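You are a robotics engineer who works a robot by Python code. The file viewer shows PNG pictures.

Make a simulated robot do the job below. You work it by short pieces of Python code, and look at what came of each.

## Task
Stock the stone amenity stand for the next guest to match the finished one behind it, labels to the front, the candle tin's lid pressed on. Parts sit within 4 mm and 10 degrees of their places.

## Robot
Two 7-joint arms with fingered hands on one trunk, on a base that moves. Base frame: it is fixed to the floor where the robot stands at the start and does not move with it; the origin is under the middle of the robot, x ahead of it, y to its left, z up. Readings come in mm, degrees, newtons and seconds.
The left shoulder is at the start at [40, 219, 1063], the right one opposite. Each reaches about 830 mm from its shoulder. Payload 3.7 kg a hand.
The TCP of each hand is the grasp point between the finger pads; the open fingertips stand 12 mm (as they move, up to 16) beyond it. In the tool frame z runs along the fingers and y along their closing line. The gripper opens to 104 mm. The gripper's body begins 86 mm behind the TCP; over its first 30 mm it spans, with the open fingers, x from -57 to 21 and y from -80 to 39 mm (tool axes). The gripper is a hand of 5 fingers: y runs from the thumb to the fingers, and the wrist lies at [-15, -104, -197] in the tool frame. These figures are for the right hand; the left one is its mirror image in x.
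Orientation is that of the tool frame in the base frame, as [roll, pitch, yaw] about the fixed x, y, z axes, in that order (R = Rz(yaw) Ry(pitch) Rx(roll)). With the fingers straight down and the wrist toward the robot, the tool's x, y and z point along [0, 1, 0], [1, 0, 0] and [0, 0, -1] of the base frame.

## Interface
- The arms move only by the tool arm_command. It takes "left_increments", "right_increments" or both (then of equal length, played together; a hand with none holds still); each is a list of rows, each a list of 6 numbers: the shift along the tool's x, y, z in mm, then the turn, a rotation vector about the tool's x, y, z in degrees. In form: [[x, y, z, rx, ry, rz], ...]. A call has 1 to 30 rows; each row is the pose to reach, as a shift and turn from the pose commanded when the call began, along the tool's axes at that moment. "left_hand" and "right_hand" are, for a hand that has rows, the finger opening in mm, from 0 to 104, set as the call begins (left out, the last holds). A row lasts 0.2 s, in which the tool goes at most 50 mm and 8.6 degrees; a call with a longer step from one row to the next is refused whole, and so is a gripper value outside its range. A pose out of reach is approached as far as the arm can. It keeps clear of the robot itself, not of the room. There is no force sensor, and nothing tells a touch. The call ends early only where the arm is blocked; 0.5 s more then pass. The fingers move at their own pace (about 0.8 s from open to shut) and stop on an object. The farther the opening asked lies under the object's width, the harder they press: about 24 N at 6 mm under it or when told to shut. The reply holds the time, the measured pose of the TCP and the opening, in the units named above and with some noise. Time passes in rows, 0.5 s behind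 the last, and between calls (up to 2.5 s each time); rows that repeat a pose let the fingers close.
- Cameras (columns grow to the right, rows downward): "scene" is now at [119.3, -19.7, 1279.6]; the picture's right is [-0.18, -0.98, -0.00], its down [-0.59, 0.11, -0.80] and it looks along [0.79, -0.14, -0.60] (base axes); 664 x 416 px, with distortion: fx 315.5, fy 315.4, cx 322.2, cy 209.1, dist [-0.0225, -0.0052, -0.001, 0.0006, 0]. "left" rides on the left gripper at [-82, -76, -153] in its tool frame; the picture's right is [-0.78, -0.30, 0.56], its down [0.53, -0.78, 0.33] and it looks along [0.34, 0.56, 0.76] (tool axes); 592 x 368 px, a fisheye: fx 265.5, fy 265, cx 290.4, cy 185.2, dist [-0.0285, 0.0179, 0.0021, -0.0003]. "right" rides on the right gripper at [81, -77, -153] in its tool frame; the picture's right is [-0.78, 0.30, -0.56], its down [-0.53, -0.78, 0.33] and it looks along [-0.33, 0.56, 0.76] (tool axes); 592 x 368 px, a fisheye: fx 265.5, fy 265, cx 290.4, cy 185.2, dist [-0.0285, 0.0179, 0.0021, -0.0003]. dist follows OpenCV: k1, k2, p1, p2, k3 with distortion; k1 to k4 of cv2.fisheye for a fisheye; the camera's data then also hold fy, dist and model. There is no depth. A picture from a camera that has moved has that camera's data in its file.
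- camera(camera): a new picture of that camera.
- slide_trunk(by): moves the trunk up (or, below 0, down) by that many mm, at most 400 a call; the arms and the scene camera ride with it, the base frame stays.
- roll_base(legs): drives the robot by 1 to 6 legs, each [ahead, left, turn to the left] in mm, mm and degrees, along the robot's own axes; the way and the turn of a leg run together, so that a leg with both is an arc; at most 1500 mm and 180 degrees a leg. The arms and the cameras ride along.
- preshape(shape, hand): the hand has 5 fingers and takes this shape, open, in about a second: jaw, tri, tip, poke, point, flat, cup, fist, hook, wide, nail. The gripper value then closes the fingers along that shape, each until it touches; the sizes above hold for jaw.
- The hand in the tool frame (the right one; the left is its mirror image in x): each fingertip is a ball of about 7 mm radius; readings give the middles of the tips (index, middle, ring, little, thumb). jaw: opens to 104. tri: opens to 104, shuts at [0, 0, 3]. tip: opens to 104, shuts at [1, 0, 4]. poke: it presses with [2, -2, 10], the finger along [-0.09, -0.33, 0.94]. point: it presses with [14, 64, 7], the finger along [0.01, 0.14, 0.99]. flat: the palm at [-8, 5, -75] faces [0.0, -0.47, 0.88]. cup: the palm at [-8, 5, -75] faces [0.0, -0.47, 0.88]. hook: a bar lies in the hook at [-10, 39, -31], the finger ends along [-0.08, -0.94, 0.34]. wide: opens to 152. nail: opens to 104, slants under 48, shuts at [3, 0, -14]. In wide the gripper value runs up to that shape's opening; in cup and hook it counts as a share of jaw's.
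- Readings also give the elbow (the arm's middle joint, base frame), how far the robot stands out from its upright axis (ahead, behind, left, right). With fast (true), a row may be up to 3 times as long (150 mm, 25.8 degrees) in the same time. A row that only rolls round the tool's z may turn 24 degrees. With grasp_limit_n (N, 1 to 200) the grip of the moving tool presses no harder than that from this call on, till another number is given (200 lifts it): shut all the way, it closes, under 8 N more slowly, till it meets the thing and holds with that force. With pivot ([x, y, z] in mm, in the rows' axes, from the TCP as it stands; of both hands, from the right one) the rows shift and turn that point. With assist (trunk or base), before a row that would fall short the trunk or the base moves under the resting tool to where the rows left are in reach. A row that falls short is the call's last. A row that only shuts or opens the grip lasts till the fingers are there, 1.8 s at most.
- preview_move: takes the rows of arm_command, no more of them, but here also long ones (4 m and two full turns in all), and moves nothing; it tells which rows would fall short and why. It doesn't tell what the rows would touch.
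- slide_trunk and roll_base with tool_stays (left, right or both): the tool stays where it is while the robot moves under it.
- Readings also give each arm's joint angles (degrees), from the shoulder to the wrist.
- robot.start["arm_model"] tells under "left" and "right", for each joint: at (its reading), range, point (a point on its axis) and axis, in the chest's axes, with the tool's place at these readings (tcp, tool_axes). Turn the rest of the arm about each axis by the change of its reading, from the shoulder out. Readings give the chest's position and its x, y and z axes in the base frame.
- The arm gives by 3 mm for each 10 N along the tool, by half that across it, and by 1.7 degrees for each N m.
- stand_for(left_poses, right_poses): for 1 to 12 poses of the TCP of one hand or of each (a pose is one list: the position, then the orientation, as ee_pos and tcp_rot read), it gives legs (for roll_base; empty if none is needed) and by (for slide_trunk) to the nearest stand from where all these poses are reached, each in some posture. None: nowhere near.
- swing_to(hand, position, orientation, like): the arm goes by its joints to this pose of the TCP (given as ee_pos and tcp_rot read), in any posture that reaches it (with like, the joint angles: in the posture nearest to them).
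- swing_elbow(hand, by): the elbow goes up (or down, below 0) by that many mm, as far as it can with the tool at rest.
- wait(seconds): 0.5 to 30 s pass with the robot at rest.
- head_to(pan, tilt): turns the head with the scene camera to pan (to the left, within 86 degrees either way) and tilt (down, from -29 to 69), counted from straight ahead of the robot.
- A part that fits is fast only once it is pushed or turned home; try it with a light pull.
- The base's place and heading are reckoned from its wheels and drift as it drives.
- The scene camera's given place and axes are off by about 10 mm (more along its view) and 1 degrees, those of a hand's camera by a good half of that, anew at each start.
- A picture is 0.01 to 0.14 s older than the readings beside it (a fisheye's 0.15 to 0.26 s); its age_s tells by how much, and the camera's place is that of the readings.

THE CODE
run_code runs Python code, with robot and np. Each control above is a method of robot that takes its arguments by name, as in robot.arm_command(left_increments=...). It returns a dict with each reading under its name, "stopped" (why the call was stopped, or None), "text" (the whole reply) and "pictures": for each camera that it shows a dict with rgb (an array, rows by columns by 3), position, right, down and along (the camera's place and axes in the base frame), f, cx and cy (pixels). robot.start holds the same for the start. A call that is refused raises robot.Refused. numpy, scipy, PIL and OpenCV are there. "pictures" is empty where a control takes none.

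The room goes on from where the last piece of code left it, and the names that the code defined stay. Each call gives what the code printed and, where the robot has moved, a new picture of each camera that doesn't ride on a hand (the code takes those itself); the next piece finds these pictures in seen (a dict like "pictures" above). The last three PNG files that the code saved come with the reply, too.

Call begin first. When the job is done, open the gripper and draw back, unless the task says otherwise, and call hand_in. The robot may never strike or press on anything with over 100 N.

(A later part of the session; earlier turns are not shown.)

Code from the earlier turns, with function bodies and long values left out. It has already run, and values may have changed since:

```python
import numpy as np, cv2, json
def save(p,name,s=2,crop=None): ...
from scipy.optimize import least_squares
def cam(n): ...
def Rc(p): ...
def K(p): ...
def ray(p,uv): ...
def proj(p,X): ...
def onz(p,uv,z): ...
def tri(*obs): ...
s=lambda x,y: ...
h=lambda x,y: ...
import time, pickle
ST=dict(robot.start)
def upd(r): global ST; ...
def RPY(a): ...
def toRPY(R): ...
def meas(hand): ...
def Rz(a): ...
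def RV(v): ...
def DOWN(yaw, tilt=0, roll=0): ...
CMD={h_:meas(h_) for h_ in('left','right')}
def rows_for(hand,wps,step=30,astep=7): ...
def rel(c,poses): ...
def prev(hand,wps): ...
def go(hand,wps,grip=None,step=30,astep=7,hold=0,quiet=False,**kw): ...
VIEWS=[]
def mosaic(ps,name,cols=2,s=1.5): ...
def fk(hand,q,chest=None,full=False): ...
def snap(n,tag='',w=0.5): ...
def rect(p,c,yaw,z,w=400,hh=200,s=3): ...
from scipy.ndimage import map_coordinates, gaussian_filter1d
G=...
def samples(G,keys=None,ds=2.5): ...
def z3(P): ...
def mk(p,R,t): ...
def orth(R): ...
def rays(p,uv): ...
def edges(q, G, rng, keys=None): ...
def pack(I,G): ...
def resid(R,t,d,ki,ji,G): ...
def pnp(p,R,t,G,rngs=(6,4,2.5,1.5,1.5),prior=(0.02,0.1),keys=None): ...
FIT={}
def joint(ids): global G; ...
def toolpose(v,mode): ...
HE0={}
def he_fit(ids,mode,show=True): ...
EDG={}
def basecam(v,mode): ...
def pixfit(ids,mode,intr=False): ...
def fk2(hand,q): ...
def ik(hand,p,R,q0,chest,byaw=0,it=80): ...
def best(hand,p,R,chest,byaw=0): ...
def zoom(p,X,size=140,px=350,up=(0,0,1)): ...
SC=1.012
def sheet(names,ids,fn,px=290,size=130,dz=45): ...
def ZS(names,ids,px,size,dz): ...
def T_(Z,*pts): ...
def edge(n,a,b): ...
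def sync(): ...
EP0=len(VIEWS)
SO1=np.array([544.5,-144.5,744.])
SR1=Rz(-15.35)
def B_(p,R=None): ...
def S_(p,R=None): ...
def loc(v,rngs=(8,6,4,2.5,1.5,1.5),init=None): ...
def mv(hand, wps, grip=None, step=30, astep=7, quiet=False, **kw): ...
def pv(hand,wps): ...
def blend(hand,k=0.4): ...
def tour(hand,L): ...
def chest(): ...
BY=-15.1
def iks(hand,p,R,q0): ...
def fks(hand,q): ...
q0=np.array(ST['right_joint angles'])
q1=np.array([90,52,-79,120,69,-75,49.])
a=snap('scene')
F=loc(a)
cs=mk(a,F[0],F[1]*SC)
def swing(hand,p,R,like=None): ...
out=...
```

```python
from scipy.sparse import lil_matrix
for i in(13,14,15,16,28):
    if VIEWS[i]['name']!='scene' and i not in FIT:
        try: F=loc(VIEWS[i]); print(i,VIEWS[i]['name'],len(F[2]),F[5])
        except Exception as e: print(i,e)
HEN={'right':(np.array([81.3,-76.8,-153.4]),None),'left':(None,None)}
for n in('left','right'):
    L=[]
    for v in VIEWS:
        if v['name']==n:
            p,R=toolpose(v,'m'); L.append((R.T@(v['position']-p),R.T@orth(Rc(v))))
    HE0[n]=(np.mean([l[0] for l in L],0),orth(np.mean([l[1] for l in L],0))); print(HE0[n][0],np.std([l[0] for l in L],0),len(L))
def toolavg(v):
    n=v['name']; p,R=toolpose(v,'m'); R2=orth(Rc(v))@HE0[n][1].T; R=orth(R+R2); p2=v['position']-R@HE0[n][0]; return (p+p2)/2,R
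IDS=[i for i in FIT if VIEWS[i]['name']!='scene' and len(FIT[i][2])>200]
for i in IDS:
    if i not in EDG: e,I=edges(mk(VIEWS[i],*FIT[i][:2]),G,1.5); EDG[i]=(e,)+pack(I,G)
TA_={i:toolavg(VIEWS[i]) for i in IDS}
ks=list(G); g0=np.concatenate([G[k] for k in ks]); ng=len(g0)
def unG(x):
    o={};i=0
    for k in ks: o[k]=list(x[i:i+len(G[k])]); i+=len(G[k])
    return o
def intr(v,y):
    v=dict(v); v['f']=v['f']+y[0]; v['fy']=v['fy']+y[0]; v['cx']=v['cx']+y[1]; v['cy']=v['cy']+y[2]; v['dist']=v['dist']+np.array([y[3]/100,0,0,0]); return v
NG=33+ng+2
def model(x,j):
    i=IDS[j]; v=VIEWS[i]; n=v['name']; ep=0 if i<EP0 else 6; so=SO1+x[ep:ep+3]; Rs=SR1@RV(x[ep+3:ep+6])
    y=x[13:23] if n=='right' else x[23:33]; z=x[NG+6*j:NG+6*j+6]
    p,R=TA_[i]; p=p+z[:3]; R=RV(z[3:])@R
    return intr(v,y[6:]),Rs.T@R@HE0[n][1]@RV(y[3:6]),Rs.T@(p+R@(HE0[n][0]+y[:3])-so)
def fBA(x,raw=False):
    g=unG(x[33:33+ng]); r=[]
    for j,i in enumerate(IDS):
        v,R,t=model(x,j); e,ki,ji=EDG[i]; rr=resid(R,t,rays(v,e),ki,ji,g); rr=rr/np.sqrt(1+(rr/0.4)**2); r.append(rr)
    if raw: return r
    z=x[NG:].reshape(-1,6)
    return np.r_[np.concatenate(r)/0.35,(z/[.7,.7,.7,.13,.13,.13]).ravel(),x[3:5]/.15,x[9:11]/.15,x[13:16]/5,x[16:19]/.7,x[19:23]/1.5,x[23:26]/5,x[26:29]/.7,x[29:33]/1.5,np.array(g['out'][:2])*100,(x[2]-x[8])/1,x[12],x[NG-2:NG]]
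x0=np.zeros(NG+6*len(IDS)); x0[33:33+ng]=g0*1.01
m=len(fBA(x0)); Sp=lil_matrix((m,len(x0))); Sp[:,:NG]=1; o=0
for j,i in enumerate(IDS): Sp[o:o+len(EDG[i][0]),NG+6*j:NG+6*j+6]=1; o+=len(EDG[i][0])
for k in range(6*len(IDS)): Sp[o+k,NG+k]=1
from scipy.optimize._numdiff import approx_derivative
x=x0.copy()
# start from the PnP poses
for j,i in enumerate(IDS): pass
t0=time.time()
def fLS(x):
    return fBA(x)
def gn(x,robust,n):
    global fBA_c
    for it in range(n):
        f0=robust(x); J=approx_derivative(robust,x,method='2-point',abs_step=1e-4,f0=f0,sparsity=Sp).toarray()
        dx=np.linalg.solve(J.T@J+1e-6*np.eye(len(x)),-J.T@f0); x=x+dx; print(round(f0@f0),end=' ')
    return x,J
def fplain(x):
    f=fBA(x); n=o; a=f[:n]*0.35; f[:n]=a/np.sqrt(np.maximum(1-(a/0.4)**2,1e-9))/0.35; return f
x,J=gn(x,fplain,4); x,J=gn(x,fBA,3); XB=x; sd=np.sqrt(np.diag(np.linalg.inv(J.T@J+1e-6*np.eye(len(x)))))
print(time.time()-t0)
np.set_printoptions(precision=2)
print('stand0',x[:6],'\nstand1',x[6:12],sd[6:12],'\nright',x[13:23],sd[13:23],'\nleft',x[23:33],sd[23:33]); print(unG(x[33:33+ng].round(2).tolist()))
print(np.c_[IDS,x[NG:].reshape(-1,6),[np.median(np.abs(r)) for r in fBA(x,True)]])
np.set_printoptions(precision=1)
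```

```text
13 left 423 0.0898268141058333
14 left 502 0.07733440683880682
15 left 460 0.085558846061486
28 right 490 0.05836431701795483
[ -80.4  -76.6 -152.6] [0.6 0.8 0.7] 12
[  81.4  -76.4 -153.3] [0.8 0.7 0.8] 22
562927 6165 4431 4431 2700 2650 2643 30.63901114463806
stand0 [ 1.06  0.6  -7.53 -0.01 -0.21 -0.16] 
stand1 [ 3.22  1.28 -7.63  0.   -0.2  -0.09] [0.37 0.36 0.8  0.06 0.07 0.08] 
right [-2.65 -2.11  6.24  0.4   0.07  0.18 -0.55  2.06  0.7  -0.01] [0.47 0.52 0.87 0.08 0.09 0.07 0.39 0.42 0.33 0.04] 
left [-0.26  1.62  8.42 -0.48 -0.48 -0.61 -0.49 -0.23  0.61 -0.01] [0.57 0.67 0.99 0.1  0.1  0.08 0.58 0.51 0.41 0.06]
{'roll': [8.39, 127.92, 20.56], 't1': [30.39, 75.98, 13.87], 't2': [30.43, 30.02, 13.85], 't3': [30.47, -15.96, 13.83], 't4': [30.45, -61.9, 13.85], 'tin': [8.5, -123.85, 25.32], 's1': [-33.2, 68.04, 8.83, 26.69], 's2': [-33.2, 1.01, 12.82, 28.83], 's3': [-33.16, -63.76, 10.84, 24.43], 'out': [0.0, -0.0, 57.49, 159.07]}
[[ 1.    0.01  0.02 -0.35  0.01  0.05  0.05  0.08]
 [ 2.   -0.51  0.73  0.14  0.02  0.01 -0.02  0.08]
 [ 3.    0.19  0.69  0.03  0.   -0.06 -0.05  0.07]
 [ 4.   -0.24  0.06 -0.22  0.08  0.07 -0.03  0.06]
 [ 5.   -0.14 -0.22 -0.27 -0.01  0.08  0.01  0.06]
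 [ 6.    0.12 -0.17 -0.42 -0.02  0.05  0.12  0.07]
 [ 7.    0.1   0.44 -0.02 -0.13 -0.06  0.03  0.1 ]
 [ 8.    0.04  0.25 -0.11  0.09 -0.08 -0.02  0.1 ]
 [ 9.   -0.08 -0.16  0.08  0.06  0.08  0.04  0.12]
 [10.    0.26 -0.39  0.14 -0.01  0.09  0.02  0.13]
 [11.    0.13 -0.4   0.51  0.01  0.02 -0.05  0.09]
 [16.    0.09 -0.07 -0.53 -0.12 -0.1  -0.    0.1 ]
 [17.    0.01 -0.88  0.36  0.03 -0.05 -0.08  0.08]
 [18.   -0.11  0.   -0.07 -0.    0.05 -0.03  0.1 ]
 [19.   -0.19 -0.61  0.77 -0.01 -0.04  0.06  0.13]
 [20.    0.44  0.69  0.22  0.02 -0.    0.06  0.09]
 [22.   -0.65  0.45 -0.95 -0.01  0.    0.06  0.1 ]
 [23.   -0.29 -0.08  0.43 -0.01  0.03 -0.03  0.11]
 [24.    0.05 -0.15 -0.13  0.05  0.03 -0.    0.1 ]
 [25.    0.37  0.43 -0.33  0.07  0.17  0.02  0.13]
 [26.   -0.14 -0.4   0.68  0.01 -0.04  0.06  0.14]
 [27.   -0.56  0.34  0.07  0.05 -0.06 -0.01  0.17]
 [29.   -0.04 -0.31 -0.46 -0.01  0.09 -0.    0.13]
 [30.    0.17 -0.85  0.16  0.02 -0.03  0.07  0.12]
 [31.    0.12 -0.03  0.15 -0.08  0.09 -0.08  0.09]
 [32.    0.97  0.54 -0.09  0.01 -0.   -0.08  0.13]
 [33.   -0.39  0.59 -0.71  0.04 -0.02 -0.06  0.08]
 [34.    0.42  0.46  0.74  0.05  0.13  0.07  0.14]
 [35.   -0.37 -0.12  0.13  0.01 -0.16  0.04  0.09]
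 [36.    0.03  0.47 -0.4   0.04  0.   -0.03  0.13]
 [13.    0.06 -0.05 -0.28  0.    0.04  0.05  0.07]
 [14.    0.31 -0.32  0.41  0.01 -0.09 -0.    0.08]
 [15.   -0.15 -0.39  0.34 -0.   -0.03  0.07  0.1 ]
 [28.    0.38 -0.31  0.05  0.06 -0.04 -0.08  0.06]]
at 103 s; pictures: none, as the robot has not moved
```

View /workdir/runs/start0/a.png

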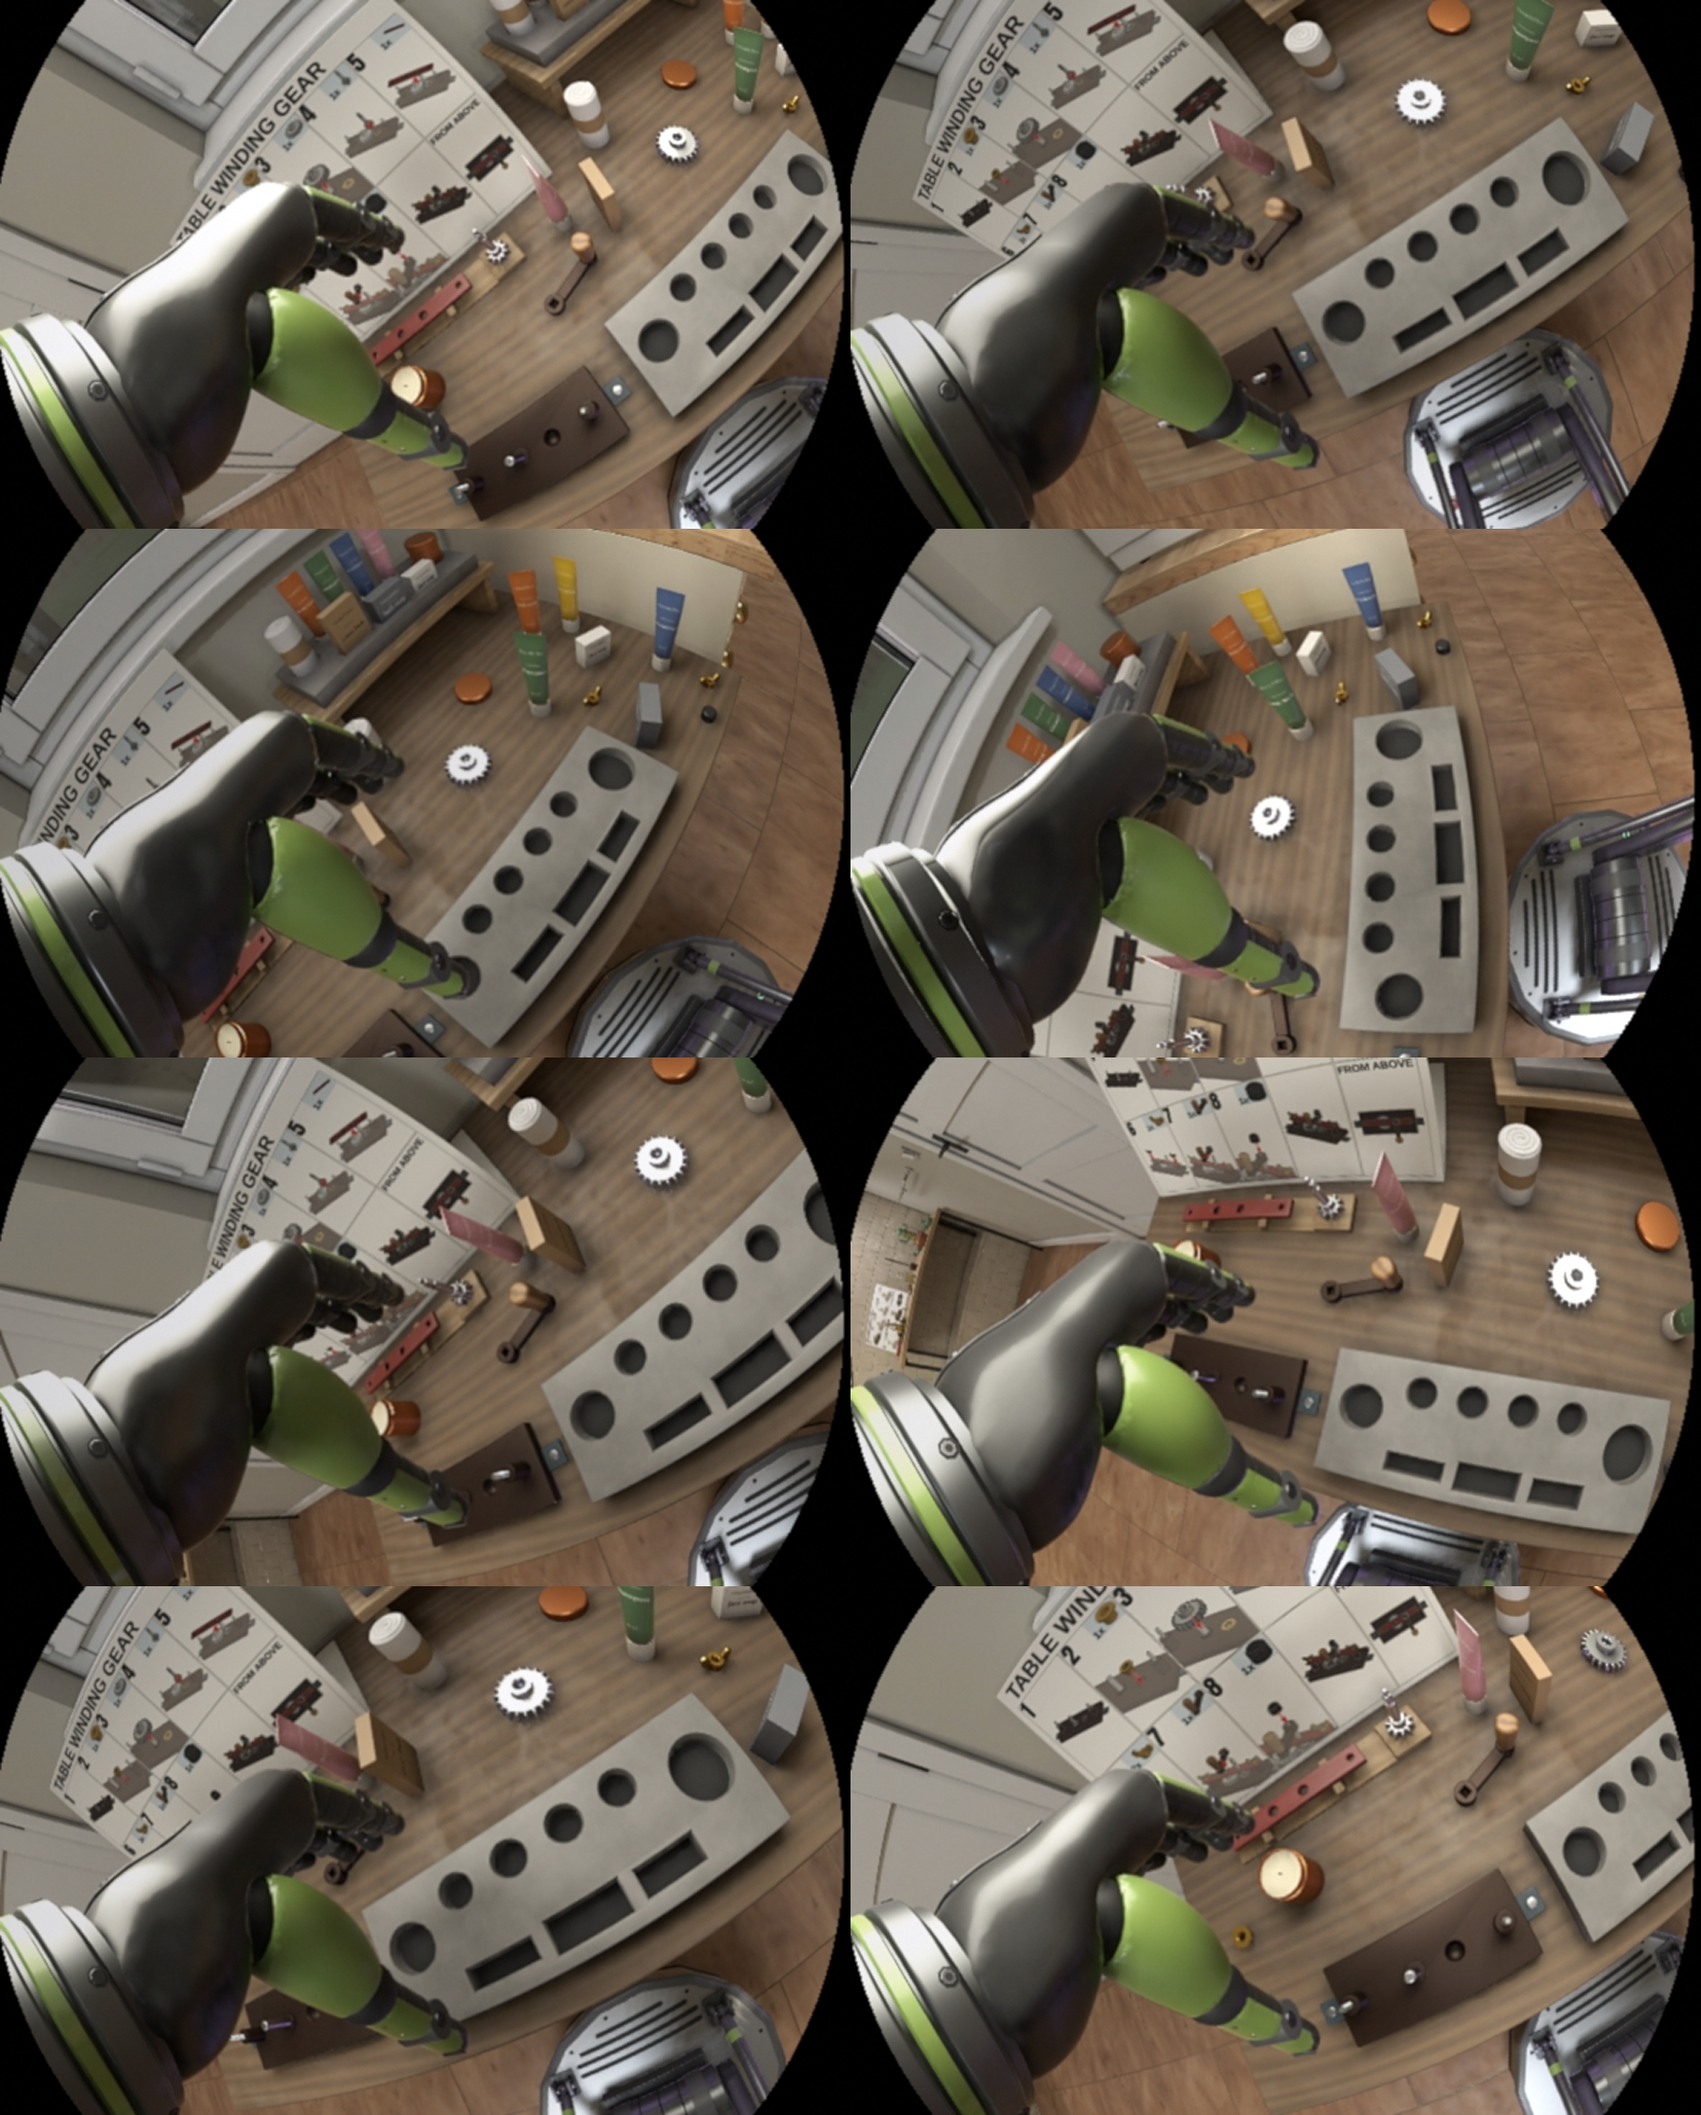

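```python
G={k:[float(a) for a in g] for k,g in unG(XB[33:33+ng]).items()}
CAM={}
for j,i in enumerate(IDS):
    v,R,t=model(XB,j); CAM[i]=mk(v,R,t)
SO1=SO1+XB[6:9]; SR1=SR1@RV(XB[9:12]); SC=1
HE={n:(HE0[n][0]+y[:3],HE0[n][1]@RV(y[3:6]),y[6:]) for n,y in(('right',XB[13:23]),('left',XB[23:33]))}
def look(n,w=0.5,fit=True,verbose=True):
    v=snap(n,w=w); p,R=S_(*toolavg(v)); vi=intr(v,HE[n][2]); th,Rh=HE[n][:2]; x=np.zeros(6); nE=0; med=-1
    def pose(x): 
        Rt=RV(x[3:])@R; return p+x[:3],Rt
    if fit:
        for rng in(3,2,1.5):
            pt,Rt=pose(x); e,I=edges(mk(vi,Rt@Rh,pt+Rt@th),G,rng,KEYS); nE=len(e)
            if nE<30: break
            d=rays(vi,e); ki,ji=pack(I,G)
            def f(x):
                pt,Rt=pose(x); rr=resid(Rt@Rh,pt+Rt@th,d,ki,ji,G); s_=0.4 if rng<2 else 1.0
                return np.r_[rr/np.sqrt(1+(rr/s_)**2)/0.35,x/[.8,.8,.8,.13,.13,.13]]
            s_=least_squares(f,x); x=s_.x; med=np.median(np.abs(s_.fun[:-6]))*.35
    pt,Rt=pose(x); c=mk(vi,Rt@Rh,pt+Rt@th); c['tool']=(pt,Rt); CAM[v['id']]=c
    if verbose: print('look',n,v['id'],'tool',pt,'yaw %.1f'%(toRPY(Rt)[2]-90),'corr',x,'n',nE,'med %.2f'%med)
    return c
KEYS=None
pickle.dump((G,SO1,SR1,HE),open('cal.pkl','wb'))
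mosaic([zoom(CAM[i],[370,-130,120],380,800) for i in(9,4,31,16)],'a.png',2,1)
```

```text
at 103 s; pictures: a.png
```

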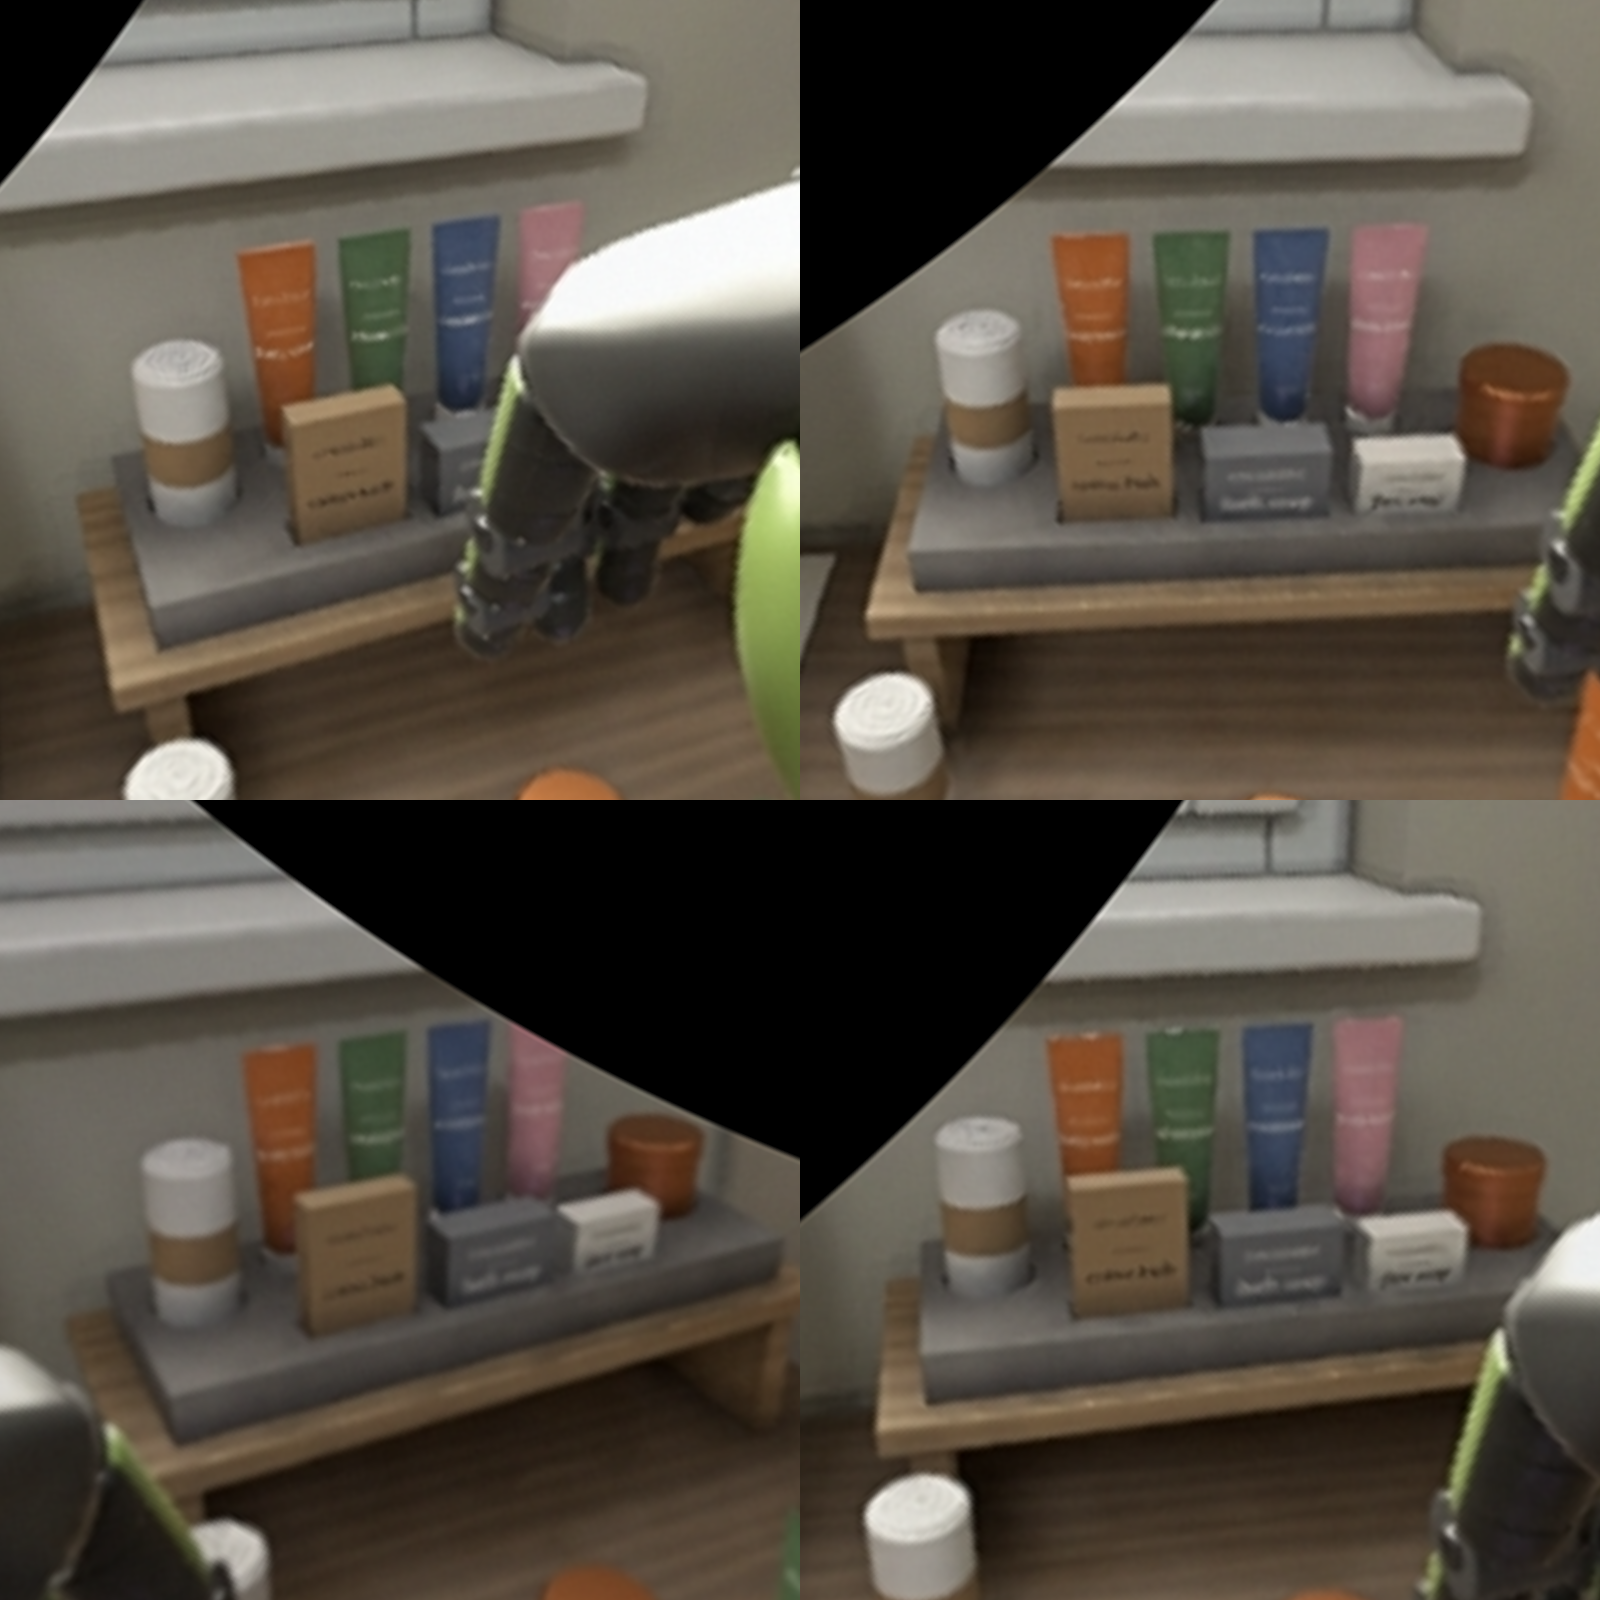

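```python
def seg(a,b,ds=3,m=0.08):
    a=np.array(a,float);b=np.array(b,float);L=np.linalg.norm(b-a);t=np.linspace(m,1-m,max(2,int(L/ds)))[:,None]; return a+(b-a)*t,np.tile((b-a)/L,(len(t),1))
def spec(kind,sh,o):
    # list of edge specs, visible from o (object frame)
    S=[]
    if kind=='box':
        hx,hy,H=sh; vis={('x',1):o[0]>hx,('x',-1):o[0]<-hx,('y',1):o[1]>hy,('y',-1):o[1]<-hy,('z',1):o[2]>H,('z',-1):o[2]<0}
        for a in(1,-1):
            for b in(1,-1):
                if vis['x',a] or vis['y',b]: S+=[('bz',a,b,t) for t in np.linspace(.06,.94,14)]
                if vis['x',a] or vis['z',b]: S+=[('by',a,b,t) for t in np.linspace(-.88,.88,14)]
                if vis['y',a] or vis['z',b]: S+=[('bx',a,b,t) for t in np.linspace(-.7,.7,5)]
    if kind=='cyl':
        r,H=sh[:2]; a0=np.arctan2(o[1],o[0]); da=np.arccos(min(1,r/np.hypot(o[0],o[1])))
        S+=[('top',a,0,0) for a in np.linspace(0,2*np.pi,36,endpoint=False) if o[2]>H or np.cos(a-a0)>np.cos(da)]
        S+=[('bot',a,0,0) for a in a0+np.linspace(-da,da,16)*.92]
        S+=[('sil',s_,0,t) for s_ in(1,-1) for t in np.linspace(.08,.92,max(2,int(H/4)))]
    if kind=='tube':
        r=sh[0]; a0=np.arctan2(o[1],o[0]); da=np.arccos(min(1,r/np.hypot(o[0],o[1])))
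        S+=[('bot',a,0,0) for a in a0+np.linspace(-da,da,12)*.92]+[('cap',s_,0,t) for s_ in(1,-1) for t in np.linspace(.1,.85,6)]
        S+=[('ttop',0,0,t) for t in np.linspace(-.85,.85,10)]+[('body',s_,0,t) for s_ in(1,-1) for t in np.linspace(.08,.95,20)]
    return np.array([s_[0] for s_ in S]),np.array([s_[1:] for s_ in S],float)
def tubesec(sh,t):
    r,H,w,r0,pw,hc=sh; return np.maximum(r0*(1-t**pw),0)+0.6*t,r0+(w-r0)*t,hc+(H-hc)*t
def geom(kind,sh,o,S):
    nm,A=S; a,b,t=A.T; P=np.zeros((len(a),3)); T=np.zeros((len(a),3))
    def put(k,p,d):
        m=nm==k
        if m.any(): P[m]=np.stack([np.broadcast_to(c,a.shape)[m] for c in p],1); T[m]=np.stack([np.broadcast_to(c,a.shape)[m] for c in d],1)
    if kind=='box':
        hx,hy,H=sh; put('bz',(a*hx,b*hy,t*H),(0,0,1)); put('by',(a*hx,t*hy,(b>0)*H),(0,1,0)); put('bx',(t*hx,a*hy,(b>0)*H),(1,0,0))
    else:
        r,H=sh[:2]; a0=np.arctan2(o[1],o[0]); da=np.arccos(min(1,r/np.hypot(o[0],o[1])))
        put('top',(r*np.cos(a),r*np.sin(a),H),(-np.sin(a),np.cos(a),0)); put('bot',(r*np.cos(a),r*np.sin(a),0),(-np.sin(a),np.cos(a),0))
        put('sil',(r*np.cos(a0+a*da),r*np.sin(a0+a*da),t*H),(0,0,1))
        if kind=='tube':
            put('cap',(r*np.cos(a0+a*da),r*np.sin(a0+a*da),t*sh[5]),(0,0,1)); put('ttop',(0,t*sh[2],H),(0,1,0))
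            def bp(t):
                t=np.clip(t,0.001,1); ex,ey,z=tubesec(sh,t); ex2,ey2,z2=tubesec(sh,t-1e-3); dx=(ex-ex2)/(z-z2); dy=(ey-ey2)/(z-z2)
                u,v=o[0]/ex,o[1]/ey; th=np.arctan2(v,u)+a*np.pi/2
                for i in range(4):
                    c=1+(o[2]-z)*(np.cos(th)**2*dx/ex+np.sin(th)**2*dy/ey); th=np.arctan2(v,u)+a*np.arccos(np.clip(c/np.hypot(u,v),-1,1))
                return np.stack([ex*np.cos(th),ey*np.sin(th),z])
            p1=bp(t); p0=bp(t-0.02); d=p1-p0; d/=np.maximum(np.linalg.norm(d,axis=0),1e-9); put('body',p1,d)
    return P,T
def opose(o): return np.array(o['p'],float),o['R']
def model2d(c,kind,sh,p,R,S):
    oo=R.T@(c['position']-p); P,T=geom(kind,sh,oo,S); P=P@R.T+p; T=T@R.T
    uv=proj(c,P); ut=proj(c,P+T*0.3)-uv; ut/=np.maximum(np.linalg.norm(ut,axis=1),1e-9)[:,None]; return uv,ut,P
HM={}
poly=np.array([(600,315),(740,250),(800,250),(900,315),(1030,420),(1184,420),(1184,736),(890,736),(880,680),(820,590),(800,540),(700,590),(615,630),(520,655),(503,620),(545,570),(620,520),(650,460),(730,395),(670,390),(600,350)])/2
m_=np.zeros((368,592),np.uint8); cv2.fillPoly(m_,[poly.astype(np.int32)],1); HM['right']=cv2.dilate(m_,np.ones((7,7)))
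m_=np.zeros((368,592),np.uint8); cv2.fillPoly(m_,[(poly*[-1,1]+[583,0]).astype(np.int32)],1); HM['left']=cv2.dilate(m_,np.ones((11,11)))
def findedges(c,uv,ut,rng,mask=None):
    im=c['rgb'].astype(float); n=np.c_[-ut[:,1],ut[:,0]]; ts=np.arange(-rng-2,rng+2.01,0.25); S=uv[:,None]+ts[None,:,None]*n[:,None]; d=0
    for k in range(3):
        val=sum(map_coordinates(im[...,k],[S[...,1]+o*ut[:,None,1],S[...,0]+o*ut[:,None,0]],order=1) for o in(-1,0,1))/3
        d=d+(gaussian_filter1d(val,2,axis=1,order=1)*4)**2
    d=np.sqrt(d/3); pk=np.zeros_like(d); pk[:,1:-1]=np.where((d[:,1:-1]>=d[:,2:])&(d[:,1:-1]>=d[:,:-2]),d[:,1:-1],0); pk[:,:8]=0; pk[:,-8:]=0
    j=np.clip((pk*np.exp(-(ts/rng)**2*0.7)).argmax(1),1,len(ts)-2); r=np.arange(len(uv)); a,b,cc=d[r,j-1],d[r,j],d[r,j+1]
    t=ts[j]+0.25*np.clip((a-cc)/(2*(a-2*b+cc)-1e-9),-1,1); e=uv+t[:,None]*n; H,W=im.shape[:2]
    ok=(pk[r,j]>3.5)&(e[:,0]>3)&(e[:,0]<W-4)&(e[:,1]>3)&(e[:,1]<H-4)
    if c['model']=='fisheye': ok&=np.hypot(e[:,0]-c['cx'],e[:,1]-c['cy'])<286
    if mask is not None: ok&=mask[np.clip(e[:,1],0,H-1).astype(int),np.clip(e[:,0],0,W-1).astype(int)]==0
    return e,n,ok,np.minimum(b/12,1)
def fitobj(o,cs,free=(1,1,1,0,0,1),shfree=None,rngs=(5,4,3,2,1.5,1.5),masks=True,zr=None,sig=(20,20,20,10,10,20),verbose=True,excl=None):
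    kind=o['kind']; p0,R0=opose(o); sh0=np.array(o['sh'],float); fr=np.r_[np.array(free,bool),np.zeros(len(sh0),bool) if shfree is None else np.array(shfree,bool)]; x=np.zeros(len(fr)); sg=np.r_[sig,np.ones(len(sh0))*3]
    def st(x): return sh0+x[6:],p0+x[:3],RV(x[3:6])@R0
    for rng in rngs:
        sh,p,R=st(x); D=[]
        for ci,c in enumerate(cs):
            S=spec(kind,sh,R.T@(c['position']-p)); uv,ut,P=model2d(c,kind,sh,p,R,S)
            mk_=c.get('mask') if 'mask' in c else (HM.get(c['name']) if masks else None)
            e,n,ok,w=findedges(c,uv,ut,rng,mk_)
            if zr is not None: ok&=(P[:,2]>zr[0])&(P[:,2]<zr[1])
            if excl is not None: ok&=~excl(c,P,uv)
            if ok.sum()>3: D.append((c,(S[0][ok],S[1][ok]),e[ok],n[ok],w[ok]))
        def f(y):
            xx=x.copy(); xx[fr]=y; sh,p,R=st(xx); r=[]
            for c,S,e,n,w in D:
                rr=((model2d(c,kind,sh,p,R,S)[0]-e)*n).sum(1); s_=0.25*rng; r.append(w*rr/np.sqrt(1+(rr/s_)**2)/0.4)
            return np.r_[np.concatenate(r),y/sg[fr]]
        s_=least_squares(f,x[fr],diff_step=None,max_nfev=12); x[fr]=s_.x
    sh,p,R=st(x); o=dict(o,sh=sh,p=p,R=R); o['sd']=np.sqrt(np.diag(np.linalg.inv(s_.jac.T@s_.jac)))
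    if verbose: print(o.get('n'),'p',p,'rpy',toRPY(R),'sh',sh,'n',len(s_.fun),'med %.2f'%(np.median(np.abs(s_.fun))*.4),'sd',o['sd'].round(1))
    return o
def draw(q,o,col=(0,255,255)):
    p,R=opose(o); S=spec(o['kind'],o['sh'],R.T@(q['position']-p)); uv=model2d(q,o['kind'],o['sh'],p,R,S)[0]
    im=np.ascontiguousarray(q['rgb'])
    for u in uv: cv2.circle(im,(int(round(u[0]*8)),int(round(u[1]*8))),7,col,-1,cv2.LINE_AA,3)
    q['rgb']=im; return q
def Hh(o): return o['sh'][2] if o['kind']=='box' else o['sh'][1]
def zo(c,o,px=290,size=None): return draw(zoom(c,o['p']+o['R'][:,2]*Hh(o)/2,size or max(80,Hh(o)*1.15),px),o)
ZT=-25.
TS=[12,118,17.5,11.5,1.5,16]
OB={'green':dict(kind='tube',sh=TS,p=[128.5,-169,ZT],R=Rz(-75)),'blue':dict(kind='tube',sh=TS,p=[24.3,-325,ZT],R=Rz(-86)),'orange':dict(kind='tube',sh=TS,p=[201,-279,ZT],R=Rz(-55)),'pink':dict(kind='tube',sh=TS,p=[187.5,117,ZT],R=Rz(78)),'yellow':dict(kind='tube',sh=TS,p=[169,-333,ZT],R=Rz(-70)),
'tan':dict(kind='box',sh=[7,24.7,73],p=[157.7,71,ZT],R=Rz(75)),'grey':dict(kind='box',sh=[11,27,48],p=[3,-208.5,ZT],R=Rz(24)),'white':dict(kind='box',sh=[9,22.7,38],p=[111,-286,ZT],R=Rz(-23)),
'roll':dict(kind='cyl',sh=[18.5,80],p=[244,5,ZT],R=np.eye(3)),'lid':dict(kind='cyl',sh=[24,10],p=[226,-154,ZT],R=np.eye(3)),'tin':dict(kind='cyl',sh=[23.3,42],p=[130,372,ZT],R=np.eye(3))}
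def vis(c,o):
    u=proj(c,np.array(o['p'])+np.array([[0,0,0],[0,0,Hh(o)/2],[0,0,Hh(o)]])); 
    if not((u[:,0]>5)&(u[:,0]<587)&(u[:,1]>5)&(u[:,1]<363)&(np.hypot(u[:,0]-290,u[:,1]-185)<283)).all(): return False
    return not HM[c['name']][u[:,1].astype(int),u[:,0].astype(int)].any()
USE={}
for k,o in OB.items():
    o['n']=k; cs=sorted([c for c in CAM.values() if vis(c,o)],key=lambda c:np.linalg.norm(c['position']-o['p']))[:12]; USE[k]=cs
    fr=(1,1,1,0,0,o['kind']!='cyl')
    o=fitobj(o,cs,(1,1,0,0,0,fr[5]),rngs=(5,3),verbose=False); OB[k]=fitobj(o,cs,fr,[1,1,1,1,1,0] if o['kind']=='tube' else [1]*len(o['sh']),rngs=(3,2,1.5,1.5))
mosaic([zo(USE[k][min(j,len(USE[k])-1)],OB[k]) for k in('green','blue','orange','pink','tan') for j in range(0,12,2)],'a.png',6,1)
mosaic([zo(USE[k][min(j,len(USE[k])-1)],OB[k]) for k in('grey','white','roll','lid','tin') for j in range(0,12,2)],'b.png',6,1)
```

```text
green p [ 127.1 -167.9  -23.3] rpy [  0.    0.  -71.6] sh [ 12.7 117.5  17.5  11.2   2.2  16. ] n 867 med 0.13 sd [0.1 0.1 0.4 0.4 0.1 0.4 0.1 0.1 0.1]
blue p [  23.1 -323.4  -24. ] rpy [  0.    0.  -83.7] sh [ 12.7 119.5  18.   11.2   2.4  16. ] n 518 med 0.12 sd [0.1 0.1 0.3 0.8 0.1 0.3 0.1 0.2 0.4]
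orange p [ 203.8 -277.4  -24.4] rpy [  0.    0.  -53.9] sh [ 12.7 118.9  18.1  11.4   2.8  16. ] n 455 med 0.13 sd [0.2 0.2 0.4 1.2 0.1 0.4 0.1 0.2 0.8]
pink p [185.9 116.5 -23.7] rpy [ 0.   0.  81.1] sh [ 12.1 118.4  17.9  11.5   2.   16. ] n 790 med 0.15 sd [0.1 0.1 0.4 0.2 0.1 0.4 0.1 0.1 0.1]
yellow p [ 169.2 -331.9  -24.8] rpy [  0.    0.  -94.6] sh [ 12.6 118.6  17.3  12.1   2.   16. ] n 305 med 0.12 sd [0.1 0.2 0.4 1.2 0.1 0.4 0.3 0.2 0.2]
tan p [157.3  71.4 -25.8] rpy [ 0.   0.  75.8] sh [ 7.3 24.6 75. ] n 1102 med 0.11 sd [0.1 0.  0.2 0.1 0.  0.1 0.2]
grey p [   2.8 -208.5  -25.5] rpy [ 0.   0.  24.2] sh [11.3 27.8 49.2] n 952 med 0.11 sd [0.  0.1 0.3 0.1 0.  0.1 0.3]
white p [ 110.8 -285.8  -25.3] rpy [  0.    0.  -22.8] sh [ 9.6 23.4 40.8] n 986 med 0.13 sd [0.1 0.1 0.2 0.2 0.1 0.1 0.2]
roll p [243.6   5.3 -21.5] rpy [0. 0. 0.] sh [18.9 80.9] n 1029 med 0.15 sd [0.2 0.  0.2 0.  0.2]
lid p [ 223.7 -153.4  -27.9] rpy [0. 0. 0.] sh [24.2 11.4] n 613 med 0.22 sd [0.2 0.1 0.3 0.1 0.2]
tin p [129.7 367.4 -24.9] rpy [0. 0. 0.] sh [23.7 41.4] n 654 med 0.14 sd [0.1 0.2 0.2 0.1 0.2]
at 103 s; pictures: a.png, b.png
```

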